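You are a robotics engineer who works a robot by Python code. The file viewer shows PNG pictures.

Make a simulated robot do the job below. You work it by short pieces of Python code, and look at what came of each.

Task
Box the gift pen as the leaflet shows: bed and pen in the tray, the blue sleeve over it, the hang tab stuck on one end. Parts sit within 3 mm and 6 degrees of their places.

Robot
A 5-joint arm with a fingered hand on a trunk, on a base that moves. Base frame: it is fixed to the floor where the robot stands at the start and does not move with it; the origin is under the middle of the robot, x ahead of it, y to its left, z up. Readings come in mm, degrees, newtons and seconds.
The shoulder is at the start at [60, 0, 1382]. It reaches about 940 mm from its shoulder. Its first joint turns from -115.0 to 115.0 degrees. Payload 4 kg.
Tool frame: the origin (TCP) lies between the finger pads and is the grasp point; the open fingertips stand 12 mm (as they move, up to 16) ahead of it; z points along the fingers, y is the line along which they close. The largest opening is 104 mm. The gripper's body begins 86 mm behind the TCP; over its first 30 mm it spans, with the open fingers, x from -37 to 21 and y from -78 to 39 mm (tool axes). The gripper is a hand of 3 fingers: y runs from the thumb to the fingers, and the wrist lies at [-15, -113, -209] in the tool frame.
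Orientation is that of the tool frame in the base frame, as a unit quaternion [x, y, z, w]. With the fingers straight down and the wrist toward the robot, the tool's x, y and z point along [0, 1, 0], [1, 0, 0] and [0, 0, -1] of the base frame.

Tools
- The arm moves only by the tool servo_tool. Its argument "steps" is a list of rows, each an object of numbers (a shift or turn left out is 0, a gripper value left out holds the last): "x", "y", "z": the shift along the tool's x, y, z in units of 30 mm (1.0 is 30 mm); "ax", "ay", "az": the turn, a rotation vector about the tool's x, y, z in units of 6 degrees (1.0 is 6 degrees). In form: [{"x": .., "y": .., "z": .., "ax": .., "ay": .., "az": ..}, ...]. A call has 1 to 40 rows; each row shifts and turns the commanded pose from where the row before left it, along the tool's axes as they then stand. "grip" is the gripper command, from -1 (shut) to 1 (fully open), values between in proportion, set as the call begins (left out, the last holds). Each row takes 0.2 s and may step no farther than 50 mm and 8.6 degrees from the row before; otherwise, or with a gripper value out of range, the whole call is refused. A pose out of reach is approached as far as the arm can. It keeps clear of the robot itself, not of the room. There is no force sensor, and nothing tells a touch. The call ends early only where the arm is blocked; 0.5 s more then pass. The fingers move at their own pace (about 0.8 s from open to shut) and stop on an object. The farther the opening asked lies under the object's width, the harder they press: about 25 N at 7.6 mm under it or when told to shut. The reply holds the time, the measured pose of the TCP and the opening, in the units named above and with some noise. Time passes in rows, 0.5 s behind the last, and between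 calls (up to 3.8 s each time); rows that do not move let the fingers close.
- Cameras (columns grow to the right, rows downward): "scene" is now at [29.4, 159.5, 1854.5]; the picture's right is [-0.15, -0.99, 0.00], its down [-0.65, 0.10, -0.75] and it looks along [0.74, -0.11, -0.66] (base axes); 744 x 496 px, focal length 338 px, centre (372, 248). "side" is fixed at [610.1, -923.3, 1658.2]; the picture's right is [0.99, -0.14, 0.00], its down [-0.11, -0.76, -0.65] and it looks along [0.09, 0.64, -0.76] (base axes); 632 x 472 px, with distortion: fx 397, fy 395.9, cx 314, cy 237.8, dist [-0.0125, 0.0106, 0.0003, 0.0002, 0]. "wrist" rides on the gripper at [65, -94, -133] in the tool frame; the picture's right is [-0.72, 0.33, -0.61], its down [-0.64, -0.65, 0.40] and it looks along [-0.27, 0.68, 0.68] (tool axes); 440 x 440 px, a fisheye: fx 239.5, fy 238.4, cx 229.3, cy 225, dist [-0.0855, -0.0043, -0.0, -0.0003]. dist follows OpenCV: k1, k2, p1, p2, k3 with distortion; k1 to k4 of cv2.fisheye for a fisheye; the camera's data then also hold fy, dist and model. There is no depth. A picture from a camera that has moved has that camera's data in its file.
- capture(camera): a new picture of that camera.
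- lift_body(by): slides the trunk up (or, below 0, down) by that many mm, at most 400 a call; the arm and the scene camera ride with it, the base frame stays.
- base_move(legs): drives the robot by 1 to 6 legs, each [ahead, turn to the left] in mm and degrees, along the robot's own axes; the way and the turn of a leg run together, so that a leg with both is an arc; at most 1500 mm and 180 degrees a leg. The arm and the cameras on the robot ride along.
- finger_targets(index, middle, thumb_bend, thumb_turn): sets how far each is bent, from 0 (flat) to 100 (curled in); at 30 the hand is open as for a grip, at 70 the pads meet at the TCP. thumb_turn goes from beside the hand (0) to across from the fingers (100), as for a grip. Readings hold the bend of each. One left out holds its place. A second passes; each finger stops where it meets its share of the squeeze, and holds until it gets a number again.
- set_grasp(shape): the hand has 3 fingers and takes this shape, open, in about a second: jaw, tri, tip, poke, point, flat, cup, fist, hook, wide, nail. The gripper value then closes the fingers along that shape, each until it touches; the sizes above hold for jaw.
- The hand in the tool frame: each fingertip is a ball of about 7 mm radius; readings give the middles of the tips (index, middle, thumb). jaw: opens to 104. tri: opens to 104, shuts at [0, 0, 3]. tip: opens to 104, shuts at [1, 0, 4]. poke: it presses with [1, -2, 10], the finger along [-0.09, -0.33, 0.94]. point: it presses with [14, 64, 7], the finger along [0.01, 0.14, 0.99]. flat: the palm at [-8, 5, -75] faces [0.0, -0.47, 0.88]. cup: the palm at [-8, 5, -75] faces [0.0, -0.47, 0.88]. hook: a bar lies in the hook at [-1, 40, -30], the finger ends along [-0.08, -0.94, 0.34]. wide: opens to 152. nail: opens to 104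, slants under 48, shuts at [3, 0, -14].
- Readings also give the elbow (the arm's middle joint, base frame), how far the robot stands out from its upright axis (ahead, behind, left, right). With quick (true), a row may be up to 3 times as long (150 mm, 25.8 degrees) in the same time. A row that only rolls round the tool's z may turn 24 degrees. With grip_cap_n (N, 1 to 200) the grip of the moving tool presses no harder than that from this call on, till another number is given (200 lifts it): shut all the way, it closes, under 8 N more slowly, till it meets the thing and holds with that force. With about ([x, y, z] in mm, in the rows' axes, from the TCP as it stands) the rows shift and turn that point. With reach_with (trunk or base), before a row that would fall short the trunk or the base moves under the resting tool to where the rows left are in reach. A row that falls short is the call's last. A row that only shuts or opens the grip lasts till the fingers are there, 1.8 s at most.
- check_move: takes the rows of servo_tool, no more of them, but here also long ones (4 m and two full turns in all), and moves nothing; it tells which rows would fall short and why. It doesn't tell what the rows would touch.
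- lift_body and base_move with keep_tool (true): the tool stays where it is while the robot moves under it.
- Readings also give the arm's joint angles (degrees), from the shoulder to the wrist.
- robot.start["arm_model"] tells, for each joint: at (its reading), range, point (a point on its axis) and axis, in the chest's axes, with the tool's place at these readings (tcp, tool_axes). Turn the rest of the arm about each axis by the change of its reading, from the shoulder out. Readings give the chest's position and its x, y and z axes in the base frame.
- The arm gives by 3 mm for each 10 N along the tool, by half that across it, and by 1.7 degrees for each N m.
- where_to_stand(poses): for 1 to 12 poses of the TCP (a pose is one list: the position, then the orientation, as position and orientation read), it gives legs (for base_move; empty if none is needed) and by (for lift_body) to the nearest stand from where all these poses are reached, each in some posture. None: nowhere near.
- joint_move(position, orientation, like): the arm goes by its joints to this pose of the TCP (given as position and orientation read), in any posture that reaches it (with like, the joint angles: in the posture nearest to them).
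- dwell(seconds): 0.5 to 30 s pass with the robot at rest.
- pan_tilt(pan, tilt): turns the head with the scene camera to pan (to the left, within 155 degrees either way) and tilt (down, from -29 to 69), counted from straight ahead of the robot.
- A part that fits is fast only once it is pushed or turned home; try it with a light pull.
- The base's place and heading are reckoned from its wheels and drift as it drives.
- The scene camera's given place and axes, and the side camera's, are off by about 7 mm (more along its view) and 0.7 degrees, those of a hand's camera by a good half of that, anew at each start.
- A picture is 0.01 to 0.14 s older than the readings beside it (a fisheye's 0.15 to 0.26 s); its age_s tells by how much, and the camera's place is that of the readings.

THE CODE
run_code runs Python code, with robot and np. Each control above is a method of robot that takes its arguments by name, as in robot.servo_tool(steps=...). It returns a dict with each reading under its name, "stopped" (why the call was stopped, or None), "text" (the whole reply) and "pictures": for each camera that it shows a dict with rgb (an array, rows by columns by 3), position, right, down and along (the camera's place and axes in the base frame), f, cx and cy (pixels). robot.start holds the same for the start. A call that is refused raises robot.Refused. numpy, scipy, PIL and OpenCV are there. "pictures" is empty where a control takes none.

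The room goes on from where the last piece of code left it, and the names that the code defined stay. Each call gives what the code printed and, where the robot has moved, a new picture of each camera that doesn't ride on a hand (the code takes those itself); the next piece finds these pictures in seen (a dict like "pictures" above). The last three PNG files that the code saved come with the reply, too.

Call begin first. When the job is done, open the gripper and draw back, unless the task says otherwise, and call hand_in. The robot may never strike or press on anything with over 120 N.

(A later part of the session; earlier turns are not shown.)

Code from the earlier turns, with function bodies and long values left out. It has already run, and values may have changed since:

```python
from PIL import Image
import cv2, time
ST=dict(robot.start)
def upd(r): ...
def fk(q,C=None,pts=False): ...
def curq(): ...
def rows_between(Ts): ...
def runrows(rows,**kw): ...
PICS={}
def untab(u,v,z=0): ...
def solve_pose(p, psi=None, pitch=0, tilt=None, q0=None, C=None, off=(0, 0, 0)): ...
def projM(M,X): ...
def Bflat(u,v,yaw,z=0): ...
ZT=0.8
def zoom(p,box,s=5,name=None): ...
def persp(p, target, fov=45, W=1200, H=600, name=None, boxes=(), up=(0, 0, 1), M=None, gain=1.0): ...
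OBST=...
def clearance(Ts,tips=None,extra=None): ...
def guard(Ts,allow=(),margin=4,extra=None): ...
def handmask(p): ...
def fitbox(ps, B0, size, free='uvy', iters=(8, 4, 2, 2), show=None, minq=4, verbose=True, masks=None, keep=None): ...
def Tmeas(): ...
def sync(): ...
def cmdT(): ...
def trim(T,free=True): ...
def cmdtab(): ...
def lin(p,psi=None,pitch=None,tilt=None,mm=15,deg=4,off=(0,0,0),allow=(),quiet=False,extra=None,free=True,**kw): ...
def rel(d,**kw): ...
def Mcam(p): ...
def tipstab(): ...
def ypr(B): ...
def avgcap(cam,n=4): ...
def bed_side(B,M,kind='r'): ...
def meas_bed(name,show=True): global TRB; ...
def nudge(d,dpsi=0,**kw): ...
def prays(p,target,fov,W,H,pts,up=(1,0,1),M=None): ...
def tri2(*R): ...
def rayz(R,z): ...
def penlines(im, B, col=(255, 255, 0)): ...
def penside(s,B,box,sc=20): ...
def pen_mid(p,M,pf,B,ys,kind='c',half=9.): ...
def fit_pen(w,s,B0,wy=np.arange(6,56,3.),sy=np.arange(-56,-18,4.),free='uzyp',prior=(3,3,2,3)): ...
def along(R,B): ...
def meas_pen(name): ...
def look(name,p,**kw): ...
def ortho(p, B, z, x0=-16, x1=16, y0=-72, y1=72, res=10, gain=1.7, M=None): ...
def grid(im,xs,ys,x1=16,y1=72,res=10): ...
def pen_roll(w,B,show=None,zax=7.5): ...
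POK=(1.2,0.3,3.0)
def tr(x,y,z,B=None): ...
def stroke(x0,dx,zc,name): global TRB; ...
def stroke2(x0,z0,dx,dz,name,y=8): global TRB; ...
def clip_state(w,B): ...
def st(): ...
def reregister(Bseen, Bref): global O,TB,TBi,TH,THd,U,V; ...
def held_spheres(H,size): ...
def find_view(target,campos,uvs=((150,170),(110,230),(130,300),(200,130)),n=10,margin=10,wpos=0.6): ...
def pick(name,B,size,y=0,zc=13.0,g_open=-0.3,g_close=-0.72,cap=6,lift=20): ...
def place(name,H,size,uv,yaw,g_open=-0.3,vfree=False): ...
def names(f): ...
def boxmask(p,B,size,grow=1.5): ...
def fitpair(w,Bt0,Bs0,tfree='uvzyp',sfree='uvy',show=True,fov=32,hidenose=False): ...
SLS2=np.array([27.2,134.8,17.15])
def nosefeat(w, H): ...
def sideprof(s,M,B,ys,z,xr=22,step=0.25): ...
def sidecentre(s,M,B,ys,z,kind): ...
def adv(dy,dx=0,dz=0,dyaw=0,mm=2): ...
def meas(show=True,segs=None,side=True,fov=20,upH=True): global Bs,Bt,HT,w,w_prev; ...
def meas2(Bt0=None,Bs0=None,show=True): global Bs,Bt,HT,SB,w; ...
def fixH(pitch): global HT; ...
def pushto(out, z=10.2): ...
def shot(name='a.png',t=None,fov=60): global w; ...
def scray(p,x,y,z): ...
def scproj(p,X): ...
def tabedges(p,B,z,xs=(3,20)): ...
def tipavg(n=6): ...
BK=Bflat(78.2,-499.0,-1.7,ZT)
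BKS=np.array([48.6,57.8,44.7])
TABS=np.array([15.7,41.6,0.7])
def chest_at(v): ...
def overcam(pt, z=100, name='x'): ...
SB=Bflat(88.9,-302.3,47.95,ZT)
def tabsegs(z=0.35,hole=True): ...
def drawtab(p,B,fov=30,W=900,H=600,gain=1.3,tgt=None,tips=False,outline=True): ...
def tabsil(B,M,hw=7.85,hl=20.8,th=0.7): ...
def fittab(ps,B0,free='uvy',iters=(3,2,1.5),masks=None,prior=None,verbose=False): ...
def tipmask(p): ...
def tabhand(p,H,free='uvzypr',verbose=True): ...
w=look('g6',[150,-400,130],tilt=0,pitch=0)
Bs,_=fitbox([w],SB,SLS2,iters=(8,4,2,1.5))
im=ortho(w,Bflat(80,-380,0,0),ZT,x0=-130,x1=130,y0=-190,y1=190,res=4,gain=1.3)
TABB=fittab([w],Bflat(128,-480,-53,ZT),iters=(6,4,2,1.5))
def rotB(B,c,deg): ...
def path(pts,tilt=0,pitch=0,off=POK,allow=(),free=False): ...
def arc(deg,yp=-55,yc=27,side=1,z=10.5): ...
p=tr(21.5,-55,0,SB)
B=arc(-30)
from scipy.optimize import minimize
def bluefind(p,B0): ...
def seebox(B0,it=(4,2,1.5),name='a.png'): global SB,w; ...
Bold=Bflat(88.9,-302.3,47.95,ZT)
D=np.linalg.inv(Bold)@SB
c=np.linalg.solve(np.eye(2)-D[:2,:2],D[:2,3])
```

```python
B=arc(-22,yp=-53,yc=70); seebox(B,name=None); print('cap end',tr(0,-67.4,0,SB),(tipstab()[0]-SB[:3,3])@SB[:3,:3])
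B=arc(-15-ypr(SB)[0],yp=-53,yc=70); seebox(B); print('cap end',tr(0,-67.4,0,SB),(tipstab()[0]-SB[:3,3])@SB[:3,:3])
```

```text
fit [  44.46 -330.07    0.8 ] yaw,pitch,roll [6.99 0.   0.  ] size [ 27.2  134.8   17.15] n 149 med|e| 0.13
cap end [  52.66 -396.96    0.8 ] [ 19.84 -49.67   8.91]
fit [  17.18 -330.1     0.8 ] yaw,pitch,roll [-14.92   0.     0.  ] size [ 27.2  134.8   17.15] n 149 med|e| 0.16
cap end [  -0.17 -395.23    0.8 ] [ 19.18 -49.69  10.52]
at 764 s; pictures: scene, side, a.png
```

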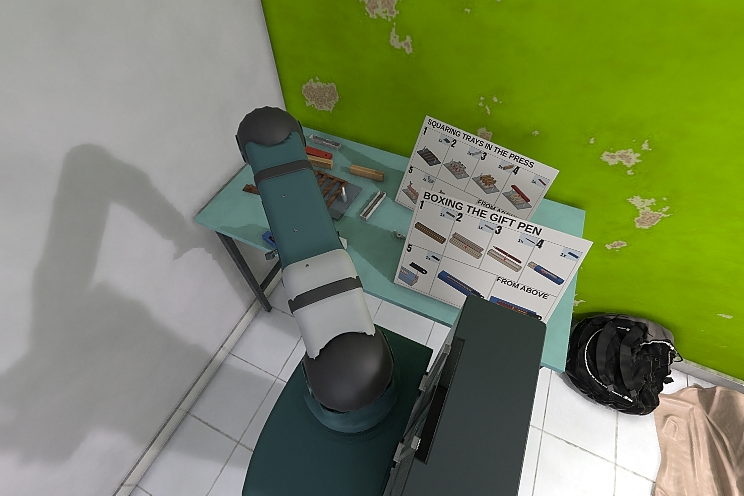

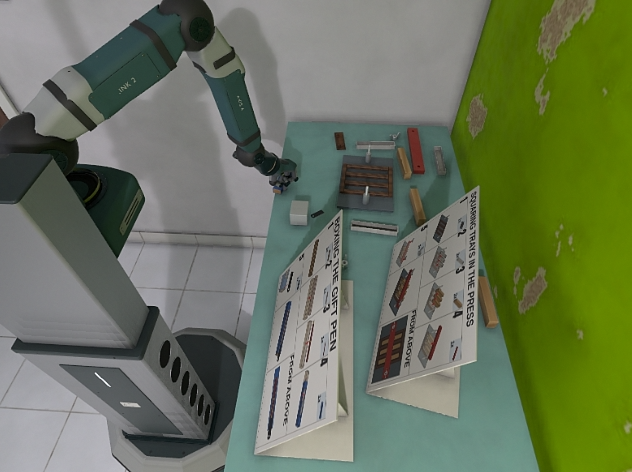

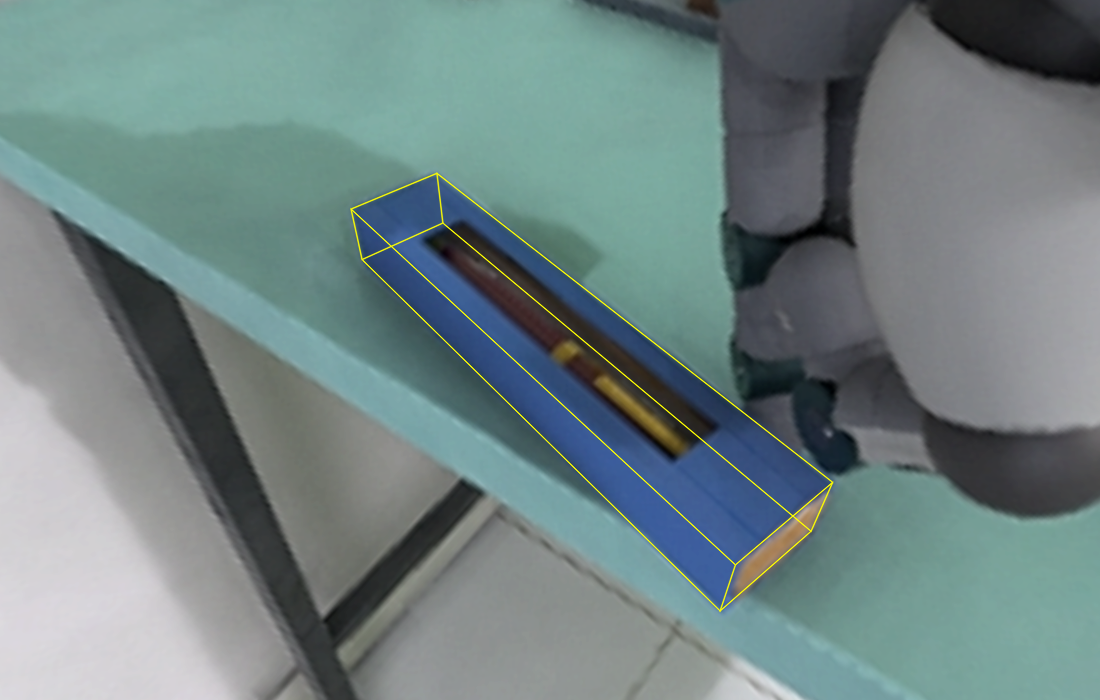

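```python
p=tr(30,-50,0,SB); lin([p[0],p[1],11],tilt=0,pitch=0,off=POK,mm=4,allow=('table','sleeve'),quiet=True); rel([0,0,45],mm=15,allow=('table',),quiet=True)
p=tr(-33,53,0,SB); lin([p[0],p[1],55],tilt=0,pitch=0,off=POK,mm=20,quiet=True); lin([p[0],p[1],11],tilt=0,pitch=0,off=POK,mm=6,allow=('table',))
p=tr(-22,53,0,SB); lin([p[0],p[1],11],tilt=0,pitch=0,off=POK,mm=2,allow=('table','sleeve'),quiet=True)
B=arc(-30,yp=53,yc=-70,side=-1); seebox(B); print('cap end',tr(0,-67.4,0,SB),(tipstab()[0]-SB[:3,3])@SB[:3,:3])
```

```text
t 769.9 tcp [   0.5  -271.91   12.78] ang [55.65  0.12 -0.14] | cmd [  -0.1  -271.44   13.76] q [ 33.8  68.5  90.8 -16.2  -0.2] gap 0.1
fit [  49.45 -347.55    0.8 ] yaw,pitch,roll [-44.11   0.     0.  ] size [ 27.2  134.8   17.15] n 114 med|e| 0.22
cap end [   2.54 -395.95    0.8 ] [-21.15  51.26   8.85]
at 775 s; pictures: scene, side, a.png
```

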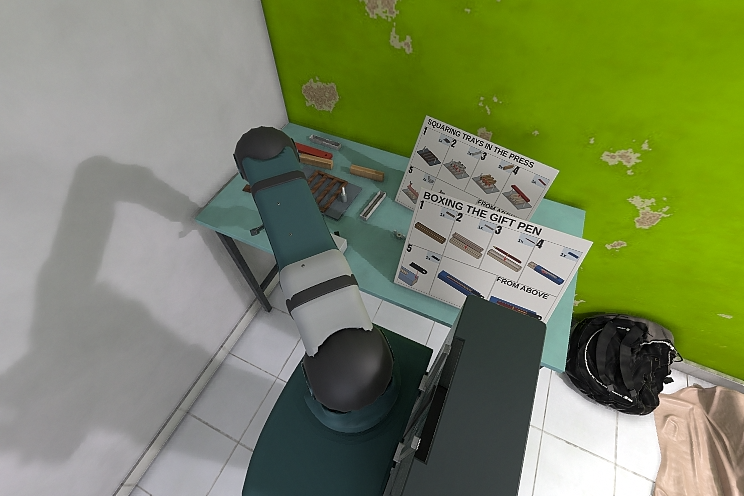

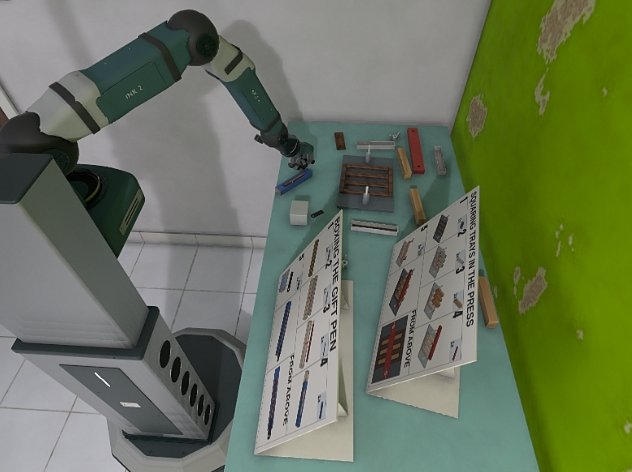

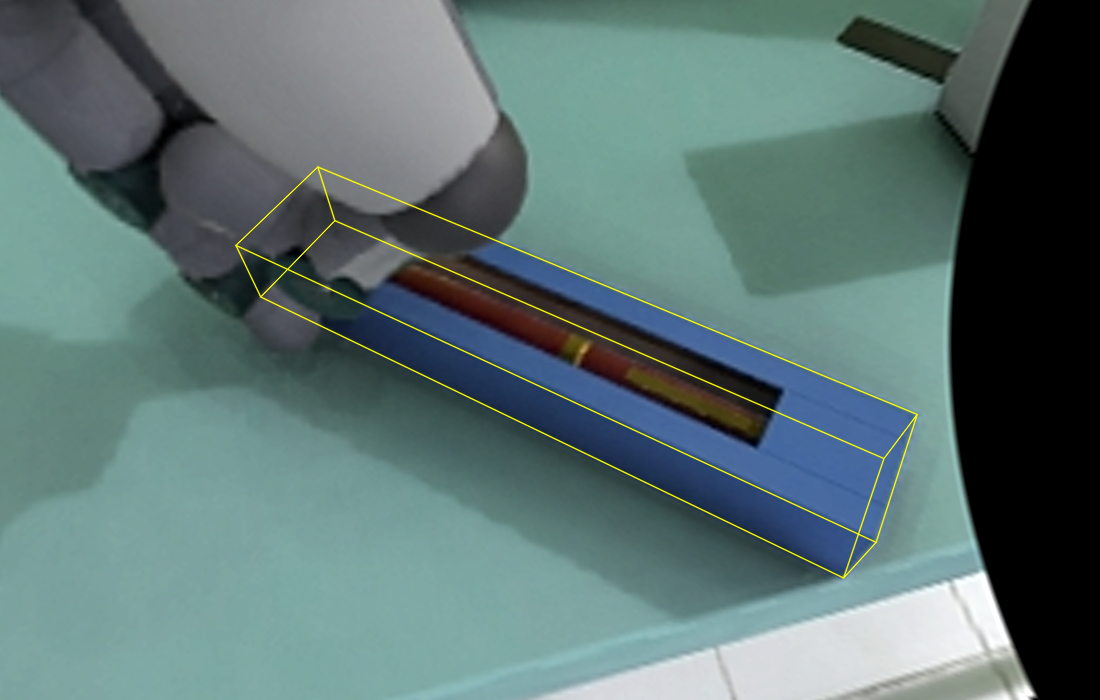

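```python
B=arc(-25,yp=52,yc=-70,side=-1); seebox(B,name=None); print('cap end',tr(0,-67.4,0,SB),(tipstab()[0]-SB[:3,3])@SB[:3,:3])
B=arc(-90.5-ypr(SB)[0],yp=52,yc=-70,side=-1)
p=tr(-32,52,0,B); lin([p[0],p[1],11],tilt=0,pitch=0,off=POK,mm=4,allow=('table','sleeve'),quiet=True); OBST['sleeve']=(B,SLS2); rel([0,0,70],mm=15,allow=('table',),quiet=True)
lin([150,-420,110],tilt=0,pitch=0,mm=20,quiet=True)
seebox(B,name=None); print('cap end',tr(0,-67.4,0,SB))
im=ortho(w,Bflat(60,-440,0,0),ZT,x0=-100,x1=120,y0=-130,y1=130,res=5,gain=1.3); Image.fromarray(grid(im,[-70,-60,0],[0],120,130,5)).save('a.png')
```

```text
fit [  69.2  -372.34    0.8 ] yaw,pitch,roll [-68.67   0.     0.  ] size [ 27.2  134.8   17.15] n 108 med|e| 0.12
cap end [   6.41 -396.85    0.8 ] [-21.13  48.26   8.74]
fit [  76.17 -397.36    0.8 ] yaw,pitch,roll [-89.89   0.     0.  ] size [ 27.2  134.8   17.15] n 164 med|e| 0.15
cap end [   8.77 -397.48    0.8 ]
at 785 s; pictures: scene, side, a.png
```

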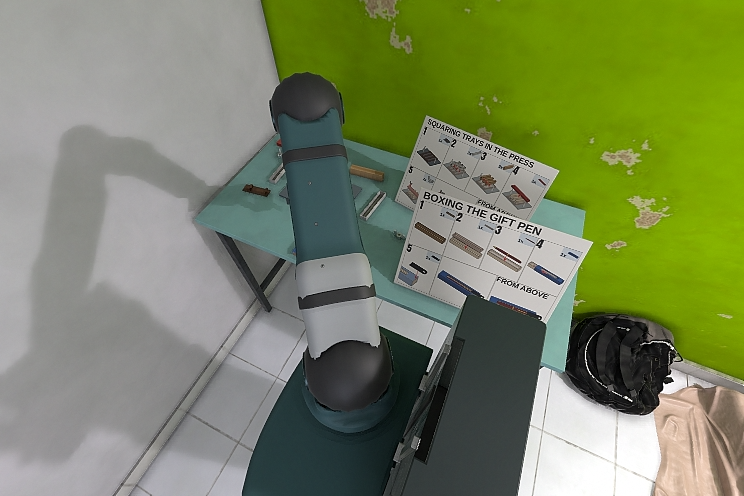

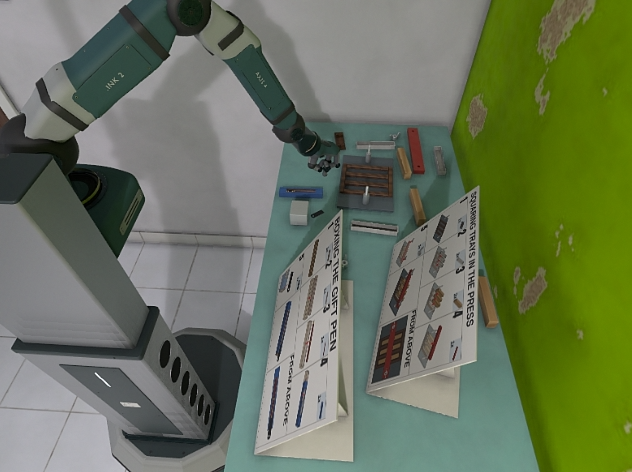

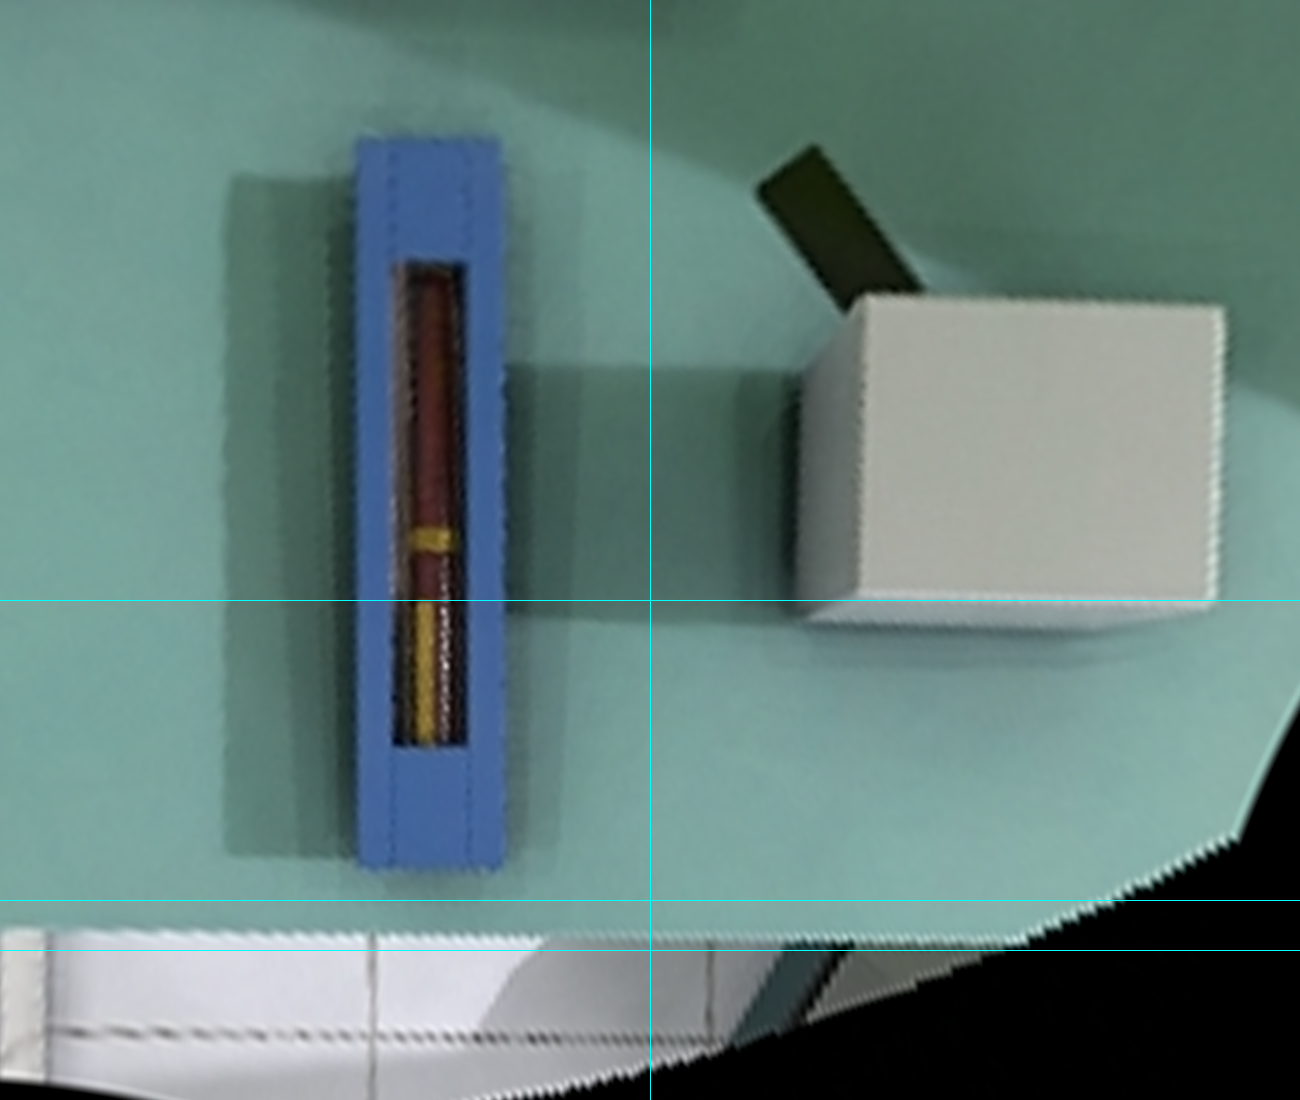

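```python
p=tr(0,67.4+16,0,SB); lin([p[0],p[1],60],tilt=0,pitch=0,off=POK,mm=20,quiet=True); lin([p[0],p[1],17],tilt=0,pitch=0,off=POK,mm=8)
p=tr(0,67.4+7-10,0,SB); lin([p[0],p[1],17],tilt=0,pitch=0,off=POK,mm=2,allow=('sleeve',),free=False)
p=tr(0,67.4+12,0,SB); lin([p[0],p[1],17],tilt=0,pitch=0,off=POK,mm=4,allow=('sleeve',),quiet=True); rel([0,0,75],mm=20,quiet=True,allow=('sleeve',))
lin([170,-440,100],tilt=0,pitch=0,mm=20,quiet=True)
seebox(SB,name=None); print('cap end',tr(0,-67.4,0,SB))
TABB=fittab([w],TABB,iters=(3,2,1.5),masks=[handmask(w)|boxmask(w,BK,BKS,1.5)],verbose=True)
im=ortho(w,Bflat(60,-440,0,0),ZT,x0=-100,x1=120,y0=-130,y1=130,res=5,gain=1.3); Image.fromarray(grid(im,[-70,-60,0],[0],120,130,5)).save('a.png')
```

```text
t 787.4 tcp [ 159.53 -398.63   20.42] ang [36.26 -0.01  0.06] | cmd [ 159.93 -398.4    20.08] q [ 53.   68.6  88.1 -13.7   0. ] gap 0.1
t 789.7 tcp [ 141.07 -398.58   19.77] ang [37.35 -0.    0.  ] | cmd [ 141.05 -398.37   20.  ] q [ 51.9  67.5  91.5 -16.    0. ] gap 0.1
fit [  66.47 -397.36    0.8 ] yaw,pitch,roll [-89.8   0.    0. ] size [ 27.2  134.8   17.15] n 142 med|e| 0.23
cap end [  -0.93 -397.59    0.8 ]
fit [ 129.16 -478.86    0.8 ] ypr [-53.22   0.     0.  ]
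     [(0, 14, 0.02), (1, 16, -0.01), (2, 6, 0.0), (10, 1, -0.19), (11, 1, -0.02)]
at 794 s; pictures: scene, side, a.png
```

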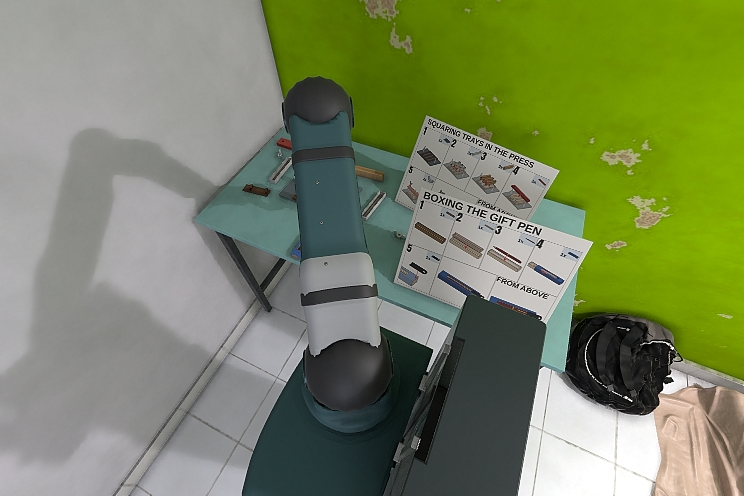

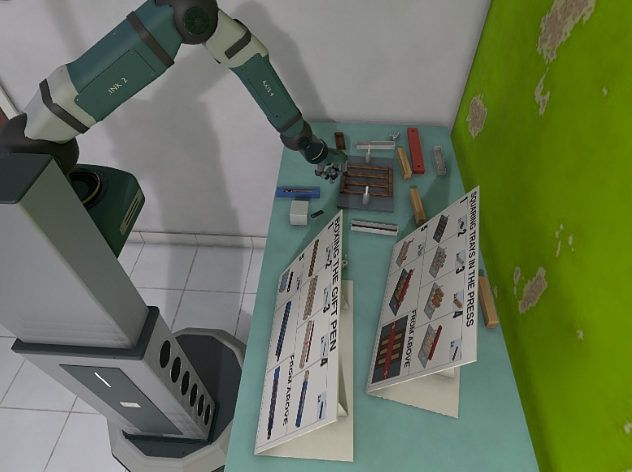

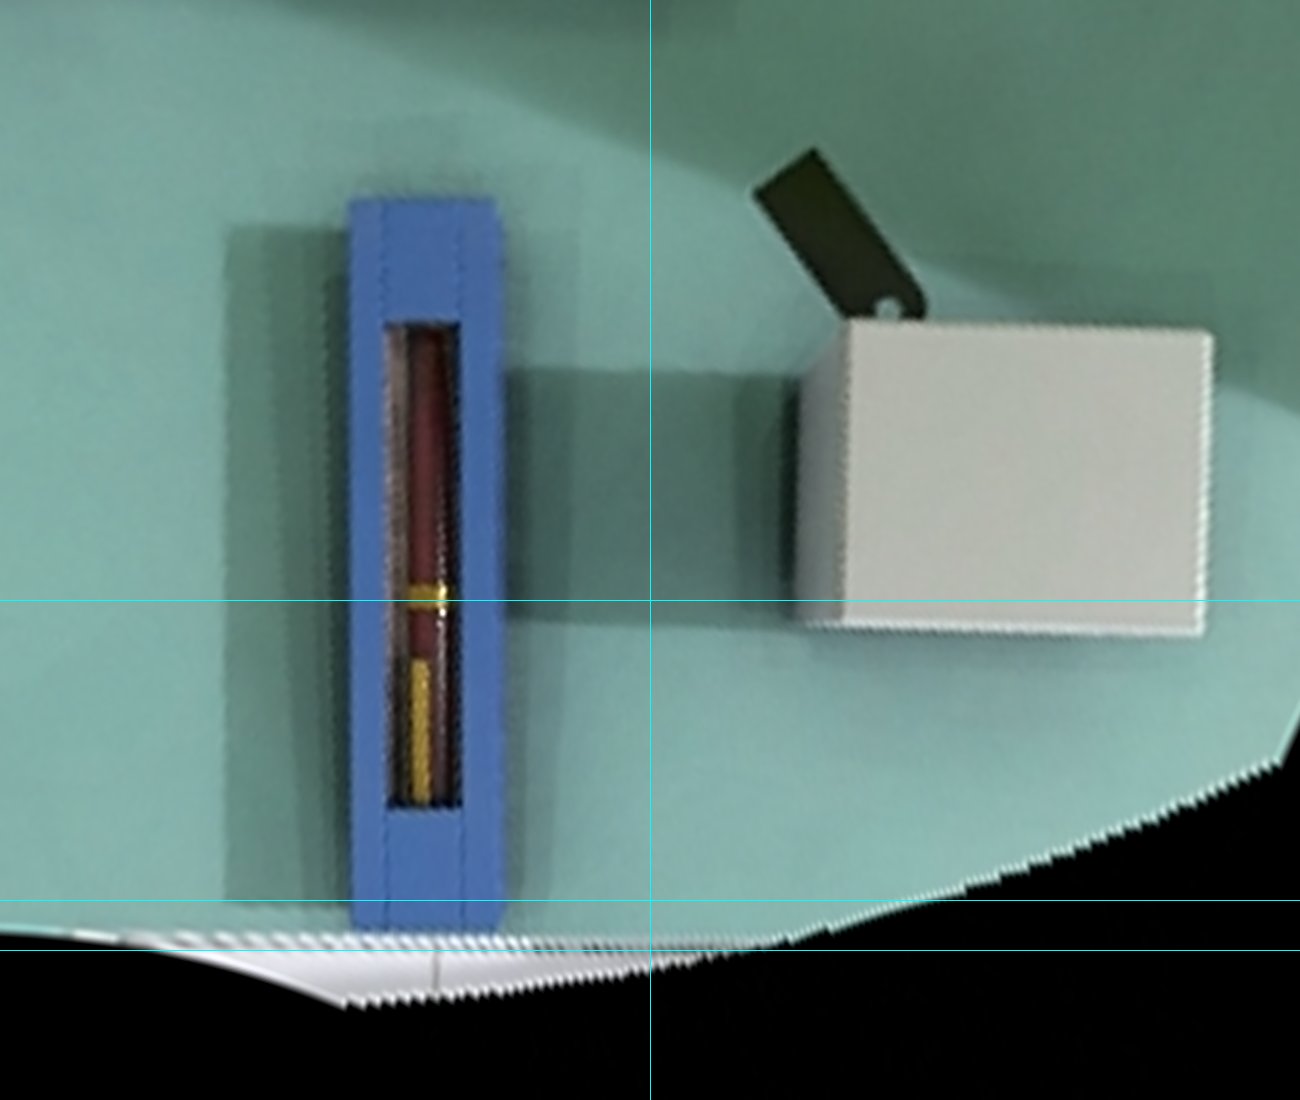

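```python
def seetab(B0,name='a.png',it=(5,3,2,1.5),fov=30,extra=None):
    global w,TABB
    upd(robot.dwell(seconds=0.5)); w=avgcap('wrist',2); mk=handmask(w)|boxmask(w,BK,BKS,1.5)
    TABB=fittab([w],B0,iters=it,masks=[mk]); OBST['tab']=(TABB,TABS); print('tab',TABB[:3,3],ypr(TABB)[0].round(1),'ball in tab',(tipstab()[0]-TABB[:3,3])@TABB[:3,:3])
    if name: Image.fromarray(drawtab(w,TABB,fov,1000,700,gain=1.6)).save(name)
p=tr(0,9,0,TABB)
lin([p[0],p[1],60],tilt=0,pitch=15,off=POK,mm=15,quiet=True); lin([p[0],p[1],14],tilt=0,pitch=15,off=POK,mm=6,allow=('tab',))
print({k:round(v,1) for k,v in clearance([Tmeas()]).items() if v<30})
seetab(TABB,name=None)
p=tr(0,9,0,TABB); lin([p[0],p[1],8.0],tilt=0,pitch=15,off=POK,mm=1.5,allow=('tab','table'),free=False); print(tipstab()[0],ST['fingertips'][0])
rel([14,-4,0],mm=2,allow=('tab','table'),free=False,quiet=True)
B0=TABB.copy(); B0[:2,3]+=[14,-4]; seetab(B0); print(ST['fingertips'][0])
s=avgcap('side',2); Image.fromarray(zoom(s,(280,175,345,240),10)).save('c.png')
```

```text
t 797.2 tcp [ 137.76 -474.21   16.67] ang [31.22 14.93  0.14] | cmd [ 137.48 -474.24   16.91] q [57.9 65.5 91.   1.4  0.2] gap 0.1
{'table': 4.9, 'block': 12.7, 'plate': 13.2, 'tab': 4.2}
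tab [ 129.78 -479.73    0.8 ] -53.2 ball in tab [-2.66  9.77 12.29]
t 799.4 tcp [ 138.58 -473.93   12.79] ang [31.12 14.79  0.12] | cmd [ 138.02 -475.1    10.98] q [58.  66.2 90.4  1.2  0.2] gap 0.1
[ 136.5  -473.55   10.32] [1.4, -0.9, 2.8]
tab [ 137.86 -483.43    0.8 ] -56.6 ball in tab [ 2.45 15.45  8.29]
[1.9, 1.0, 3.5]
at 805 s; pictures: scene, side, a.png, c.png
```

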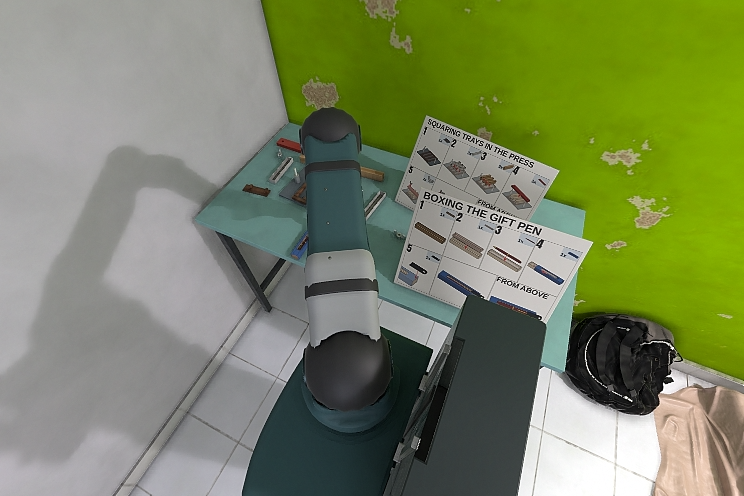

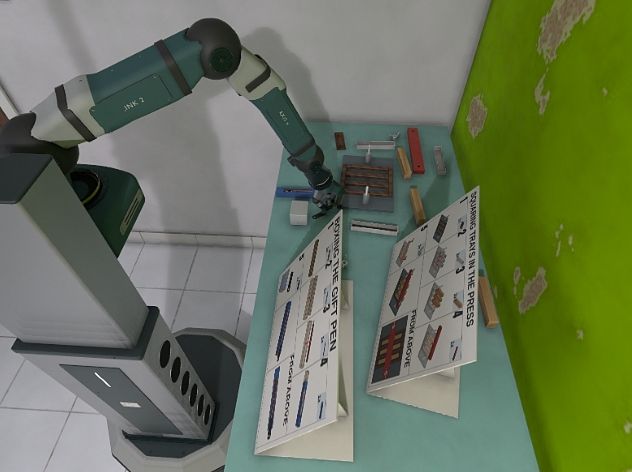

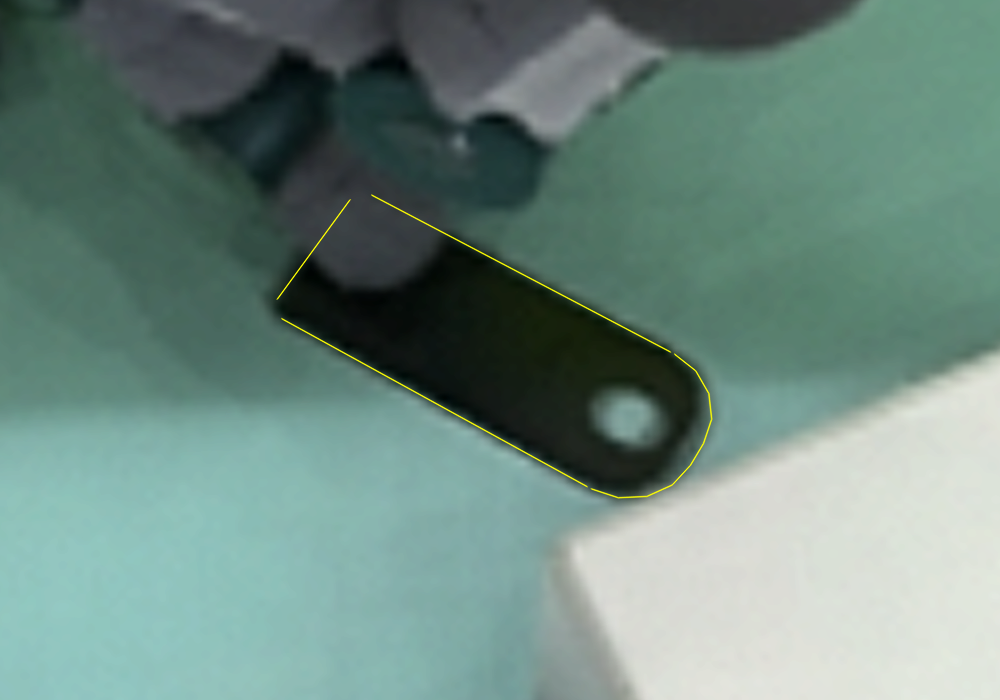

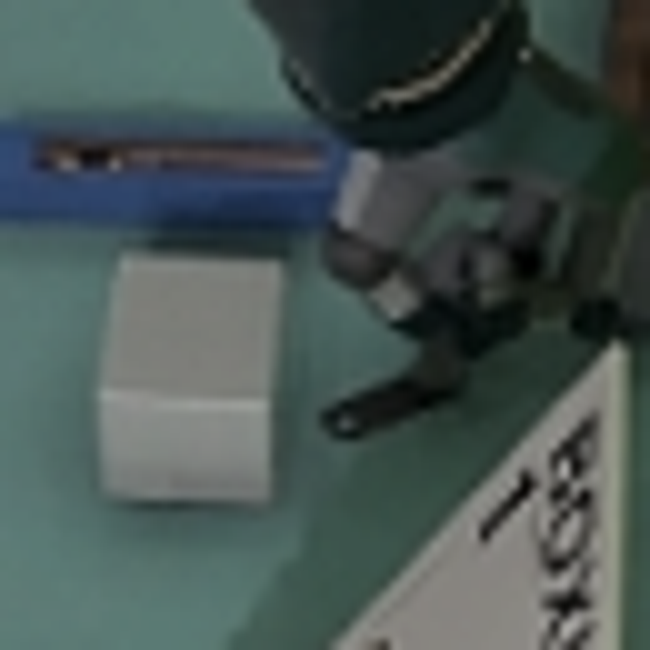

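```python
def drag(d,at=(0,10),z=8.6,pitch=15,mm=2,reseat=True,name='a.png',dyaw=0):
    if reseat:
        lin(cmdtab()[:3,3]+cmdtab()[:3,:3]@np.array(POK)+[0,0,5],tilt=0,pitch=pitch,off=POK,mm=3,allow=('tab','table'),quiet=True)
        p=tr(at[0],at[1],0,TABB); lin([p[0],p[1],13.5],tilt=0,pitch=pitch,off=POK,mm=5,allow=('tab','table'),quiet=True)
        lin([p[0],p[1],z],tilt=0,pitch=pitch,off=POK,mm=1.5,allow=('tab','table'),free=False,quiet=True)
    T=cmdtab(); p=T[:3,3]+T[:3,:3]@np.array(POK); print('ball z',tipstab()[0][2].round(1),end=' ')
    lin(p+[d[0],d[1],0],tilt=0,pitch=pitch,off=POK,mm=mm,allow=('tab','table'),free=False,quiet=True); print('->',tipstab()[0][2].round(1),ST['fingertips'][0])
    upd(robot.dwell(seconds=0.5)); findtab(TABB[:2,3]+np.array(d)*0.7,name)
def findtab(uv,name='a.png',R=45):
    # darkest tab-sized blob near uv, then the outline fit
    global w,TABB
    w=avgcap('wrist',2); mk=handmask(w)|boxmask(w,BK,BKS,1.5); M=Mcam(w); lum=w['rgbf'].mean(2); best=None
    gx,gy=np.meshgrid(np.linspace(-6,6,4),np.linspace(-19,19,11)); Lin=np.c_[gx.ravel(),gy.ravel()]
    Lout=np.array([(x,y) for x in(-10.5,10.5) for y in np.linspace(-19,19,9)]+[(x,y) for y in(-23.5,23.5) for x in(-5,0,5)])
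    y0=ypr(TABB)[0]; dark=(lum<0.45*np.median(lum[boxmask(w,Bflat(uv[0],uv[1],0,ZT),[90,90,1],0)&~mk])).astype(float)
    du,dv=np.meshgrid(np.arange(-R,R,1.5),np.arange(-R,R,1.5)); C=np.c_[du.ravel()+uv[0],dv.ravel()+uv[1]]
    for yaw in y0+np.arange(-40,41,4):
        Rm=Bflat(0,0,yaw,0)[:2,:2]; sc=0
        for Lp,sg in((Lin,1),(Lout,-1)):
            P=(C[:,None]+(Lp@Rm.T)[None]).reshape(-1,2); q=np.clip(np.round(projM(M,np.c_[P,np.full(len(P),ZT+.5)])).astype(int),0,439)
            sc=sc+sg*(dark[q[:,1],q[:,0]]*~mk[q[:,1],q[:,0]]).reshape(len(C),-1).sum(1)
        i=np.argmax(sc)
        if best is None or sc[i]>best[0]: best=(sc[i],Bflat(C[i,0],C[i,1],yaw,ZT))
    TABB=fittab([w],best[1],iters=(4,3,2,1.5),masks=[mk]); OBST['tab']=(TABB,TABS); print('tab',TABB[:3,3],ypr(TABB)[0].round(1),'ball in tab',(tipstab()[0]-TABB[:3,3])@TABB[:3,:3])
    if name: Image.fromarray(drawtab(w,TABB,34,1000,700,gain=1.6)).save(name)
drag((3,-35))
```

```text
ball z 8.8 -> 10.9 [3.1, -2.1, 2.1]
tab [ 135.43 -505.75    0.8 ] -55.4 ball in tab [11.1   4.92 10.31]
at 813 s; pictures: scene, side, a.png
```

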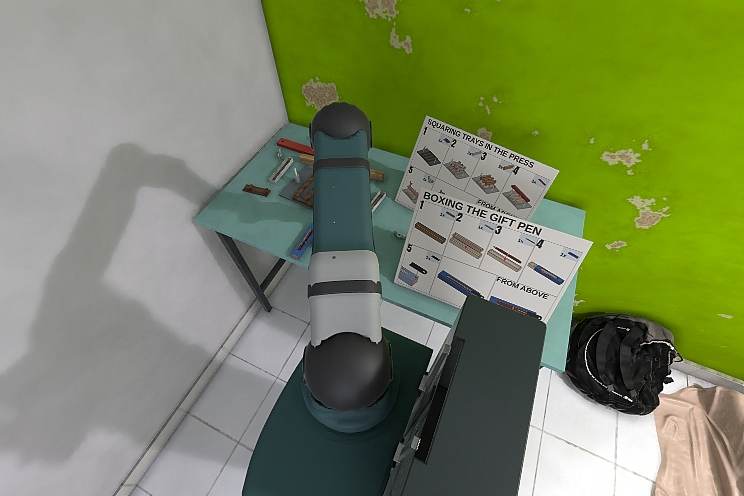

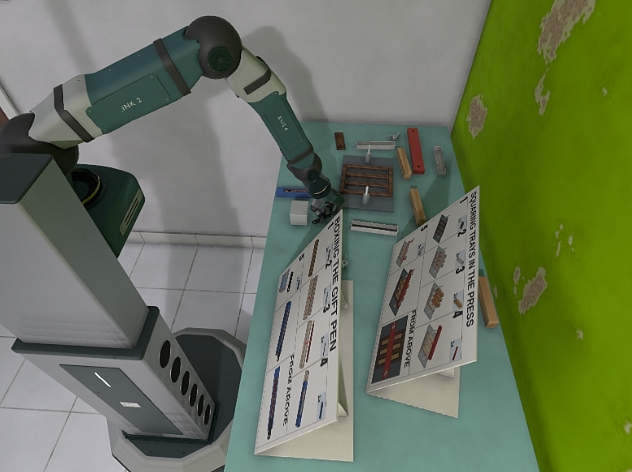

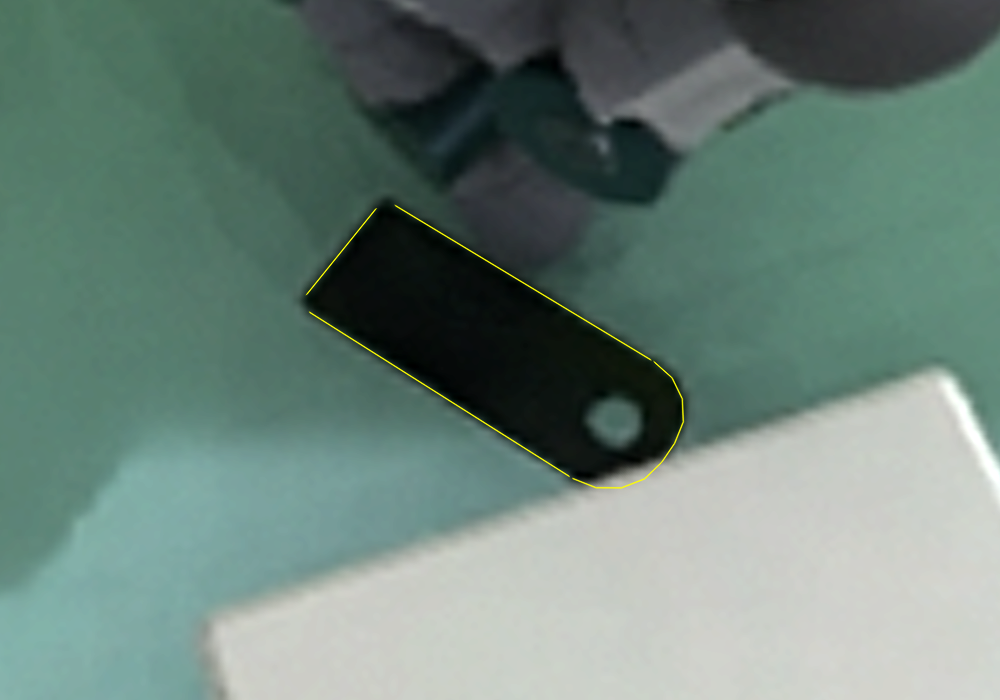

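```python
for pt in (10,5,0,-5,-10):
    q,_,e=solve_pose(untab(*(tr(-2,12,8,TABB))),tilt=0,pitch=pt,q0=curq(),off=POK); print(pt,{k:round(v,1) for k,v in clearance([fk(q)]).items() if v<30})
drag((14,-25),at=(-2,11),z=8.6,pitch=5)
```

```text
10 {'table': 2.0, 'block': 8.9, 'plate': 20.5, 'tab': 1.3}
5 {'table': 1.8, 'block': 4.4, 'plate': 24.5, 'tab': 1.1}
0 {'table': 1.6, 'block': -0.2, 'plate': 28.7, 'tab': 0.9}
-5 {'table': 1.4, 'block': -4.9, 'tab': 0.7}
-10 {'table': 1.2, 'block': -9.6, 'tab': 0.5}
Traceback (most recent call last):
  File "code165", line 4, in <module>
    drag((14,-25),at=(-2,11),z=8.6,pitch=5)
    ~~~~^^^^^^^^^^^^^^^^^^^^^^^^^^^^^^^^^^^
  File "code164", line 6, in drag
    lin([p[0],p[1],z],tilt=0,pitch=pitch,off=POK,mm=1.5,allow=('tab','table'),free=False,quiet=True)
    ~~~^^^^^^^^^^^^^^^^^^^^^^^^^^^^^^^^^^^^^^^^^^^^^^^^^^^^^^^^^^^^^^^^^^^^^^^^^^^^^^^^^^^^^^^^^^^^^
  File "code29", line 35, in lin
    Ts,q=plan_lin(p,psi,pitch,tilt,mm,deg,off); guard(Ts,allow,extra=extra); r=runrows(rows_between(Ts)+[{}],**kw)
                                                ~~~~~^^^^^^^^^^^^^^^^^^^^^^
  File "code26", line 29, in guard
    if bad: raise RuntimeError('too close: %s'%bad)
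            ^^^^^^^^^^^^^^^^^^^^^^^^^^^^^^^^^^^^^^^
RuntimeError: too close: {'block': 3.7}
at 816 s; pictures: scene, side
```

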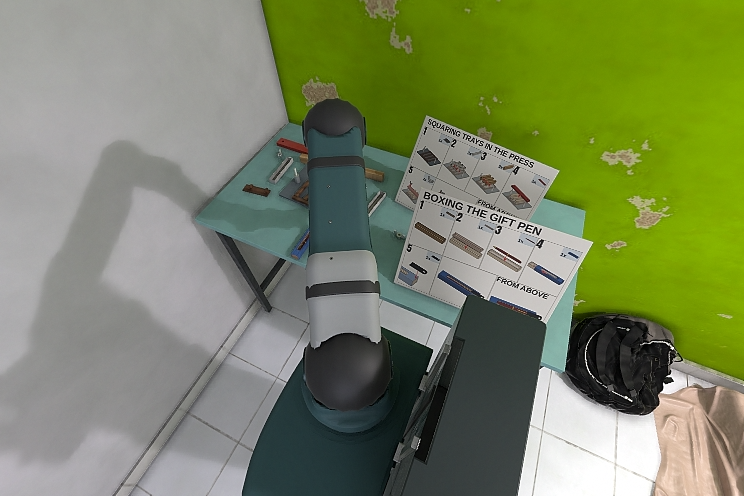

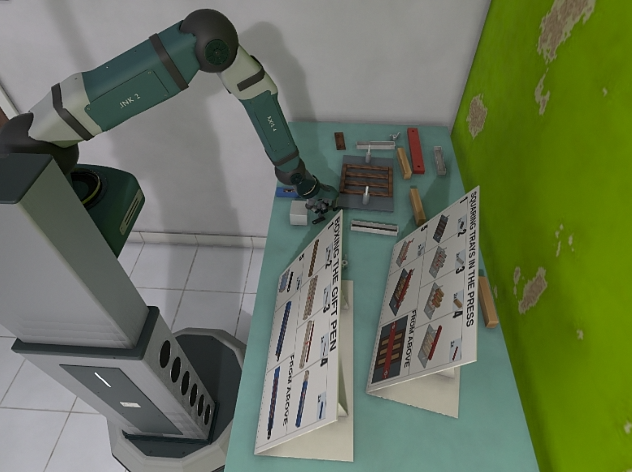

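```python
drag((16,-24),at=(-2,11),z=8.8,pitch=7)
```

```text
ball z 11.0 -> 10.7 [3.1, -2.1, 2.1]
tab [ 134.38 -506.36    0.8 ] -55.4 ball in tab [24.36 10.    9.83]
at 822 s; pictures: scene, side, a.png
```

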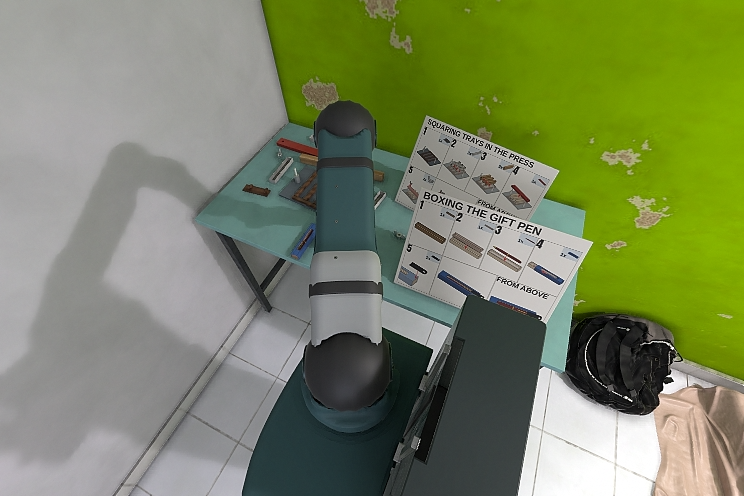

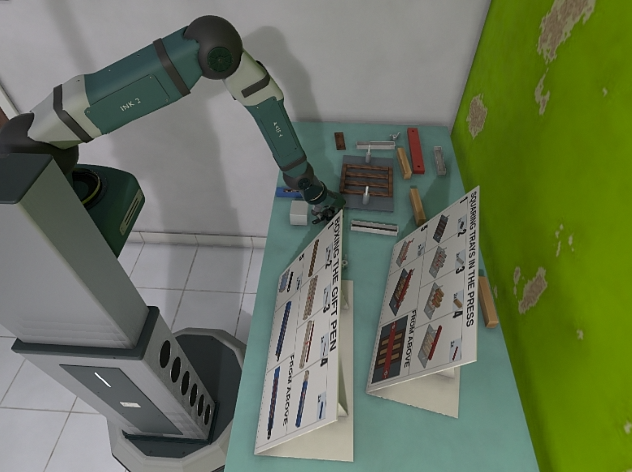

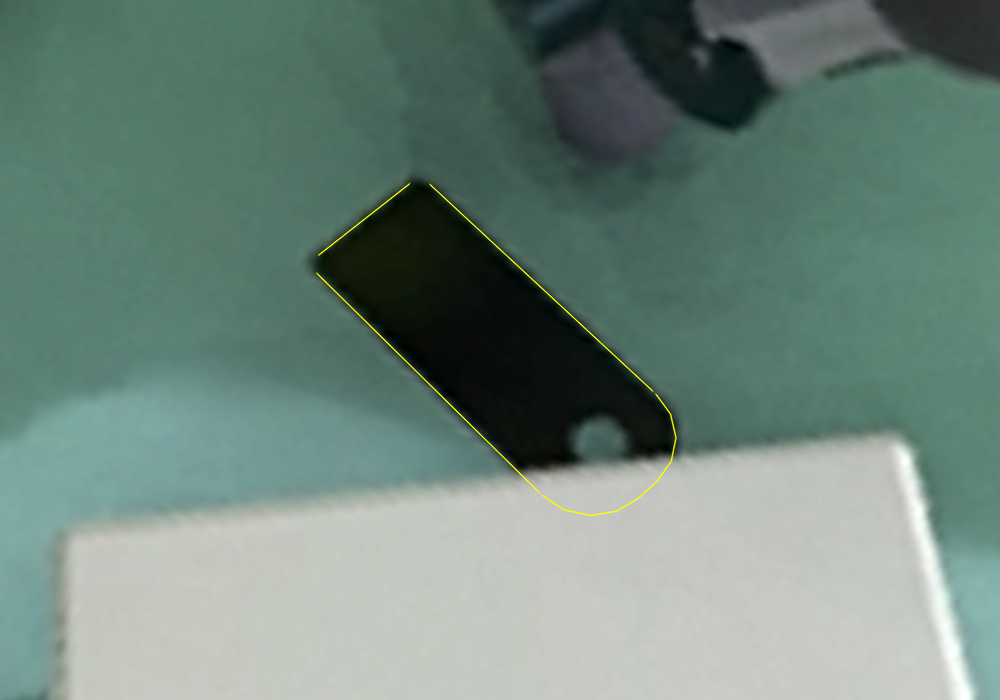

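```python
def ballto(p,pitch,mm,free=True,tilt=0):
    off=np.array(ST['fingertips'][0]); lin(p,tilt=tilt,pitch=pitch,off=off,mm=mm,allow=('tab','table'),free=free,quiet=True)
def ballcmd():
    T=cmdtab(); return T[:3,3]+T[:3,:3]@np.array(ST['fingertips'][0])
def drag(d,at=(0,10),z=7.6,pitch=7,mm=2,reseat=True,name='a.png',dz=0):
    if reseat:
        p=ballcmd(); ballto([p[0],p[1],14],pitch,3)
        p=tr(at[0],at[1],0,TABB); ballto([p[0],p[1],13],pitch,5); ballto([p[0],p[1],z],pitch,1.5,False)
    print('ball z',tipstab()[0][2].round(1),ST['fingertips'][0],end=' ')
    ballto(ballcmd()+[d[0],d[1],dz],pitch,mm,False); print('->',tipstab()[0][2].round(1),ST['fingertips'][0],'cmd z',ballcmd()[2].round(1))
    upd(robot.dwell(seconds=0.5)); findtab(TABB[:2,3]+np.array(d)*0.7,name)
drag((16,-24),at=(-2,13),pitch=9)
```

```text
ball z 8.7 [3.2, -3.1, 2.4] -> 8.9 [2.3, -0.2, 3.2] cmd z 6.2
tab [ 147.07 -525.79    0.8 ] -58.7 ball in tab [ 5.51 17.03  9.02]
at 830 s; pictures: scene, side, a.png
```

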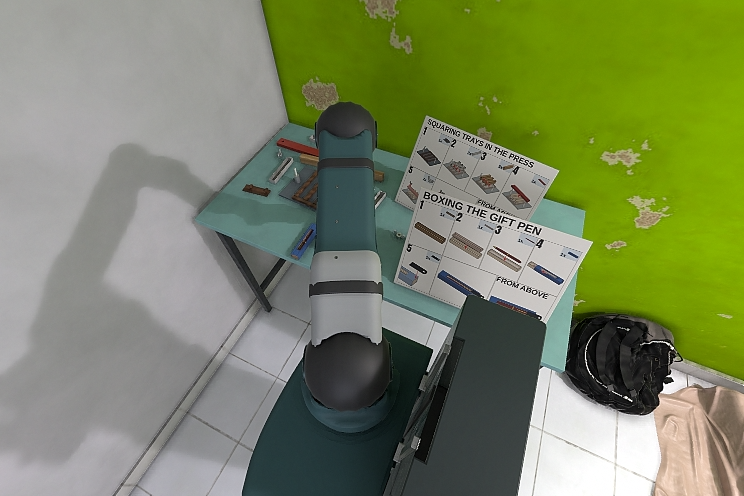

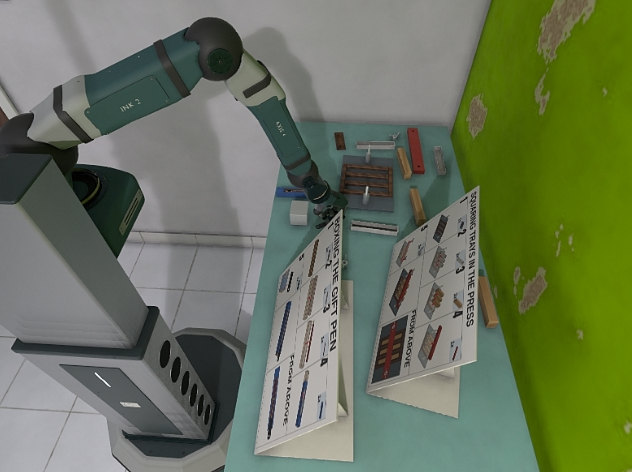

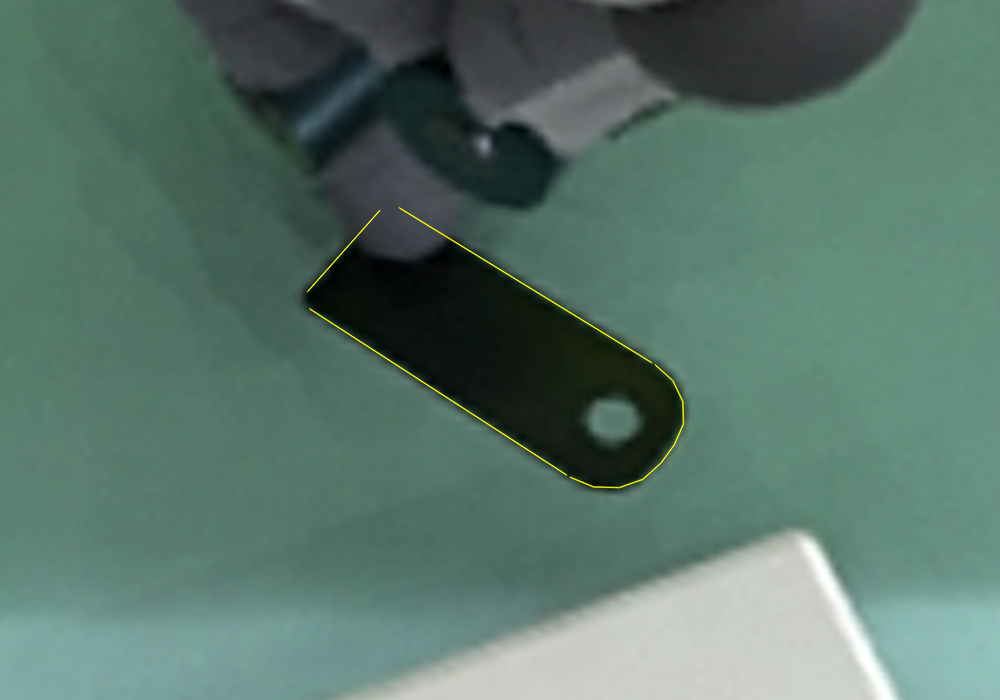

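```python
p=PICS['f2']; M=Mcam(p)
best=min(((np.linalg.norm(projM(M,np.array([[u,v,8.]]))[0]-[279,414]),u,v) for u in range(100,300,2) for v in range(-760,-560,2))); print('wing nut',best)
OBST['nut']=(Bflat(best[1],best[2],0,ZT),[36,36,20])
drag((0,-28),at=(-4,12),pitch=3,z=7.9,name=None)
drag((-4,-28),at=(-4,10),pitch=0,z=7.9)
```

```text
wing nut (np.float64(0.53686162983652), 212, -668)
ball z 8.4 [1.6, -0.4, 2.9] -> 9.6 [3.4, -2.2, 1.6] cmd z 9.3
tab [ 144.94 -546.9     0.8 ] -61.3 ball in tab [1.77 7.33 8.51]
ball z 9.2 [1.8, -1.4, 2.7] -> 9.1 [2.3, -0.5, 2.3] cmd z 8.3
tab [ 141.78 -566.55    0.8 ] -64.1 ball in tab [1.81 6.66 8.57]
at 852 s; pictures: scene, side, a.png
```

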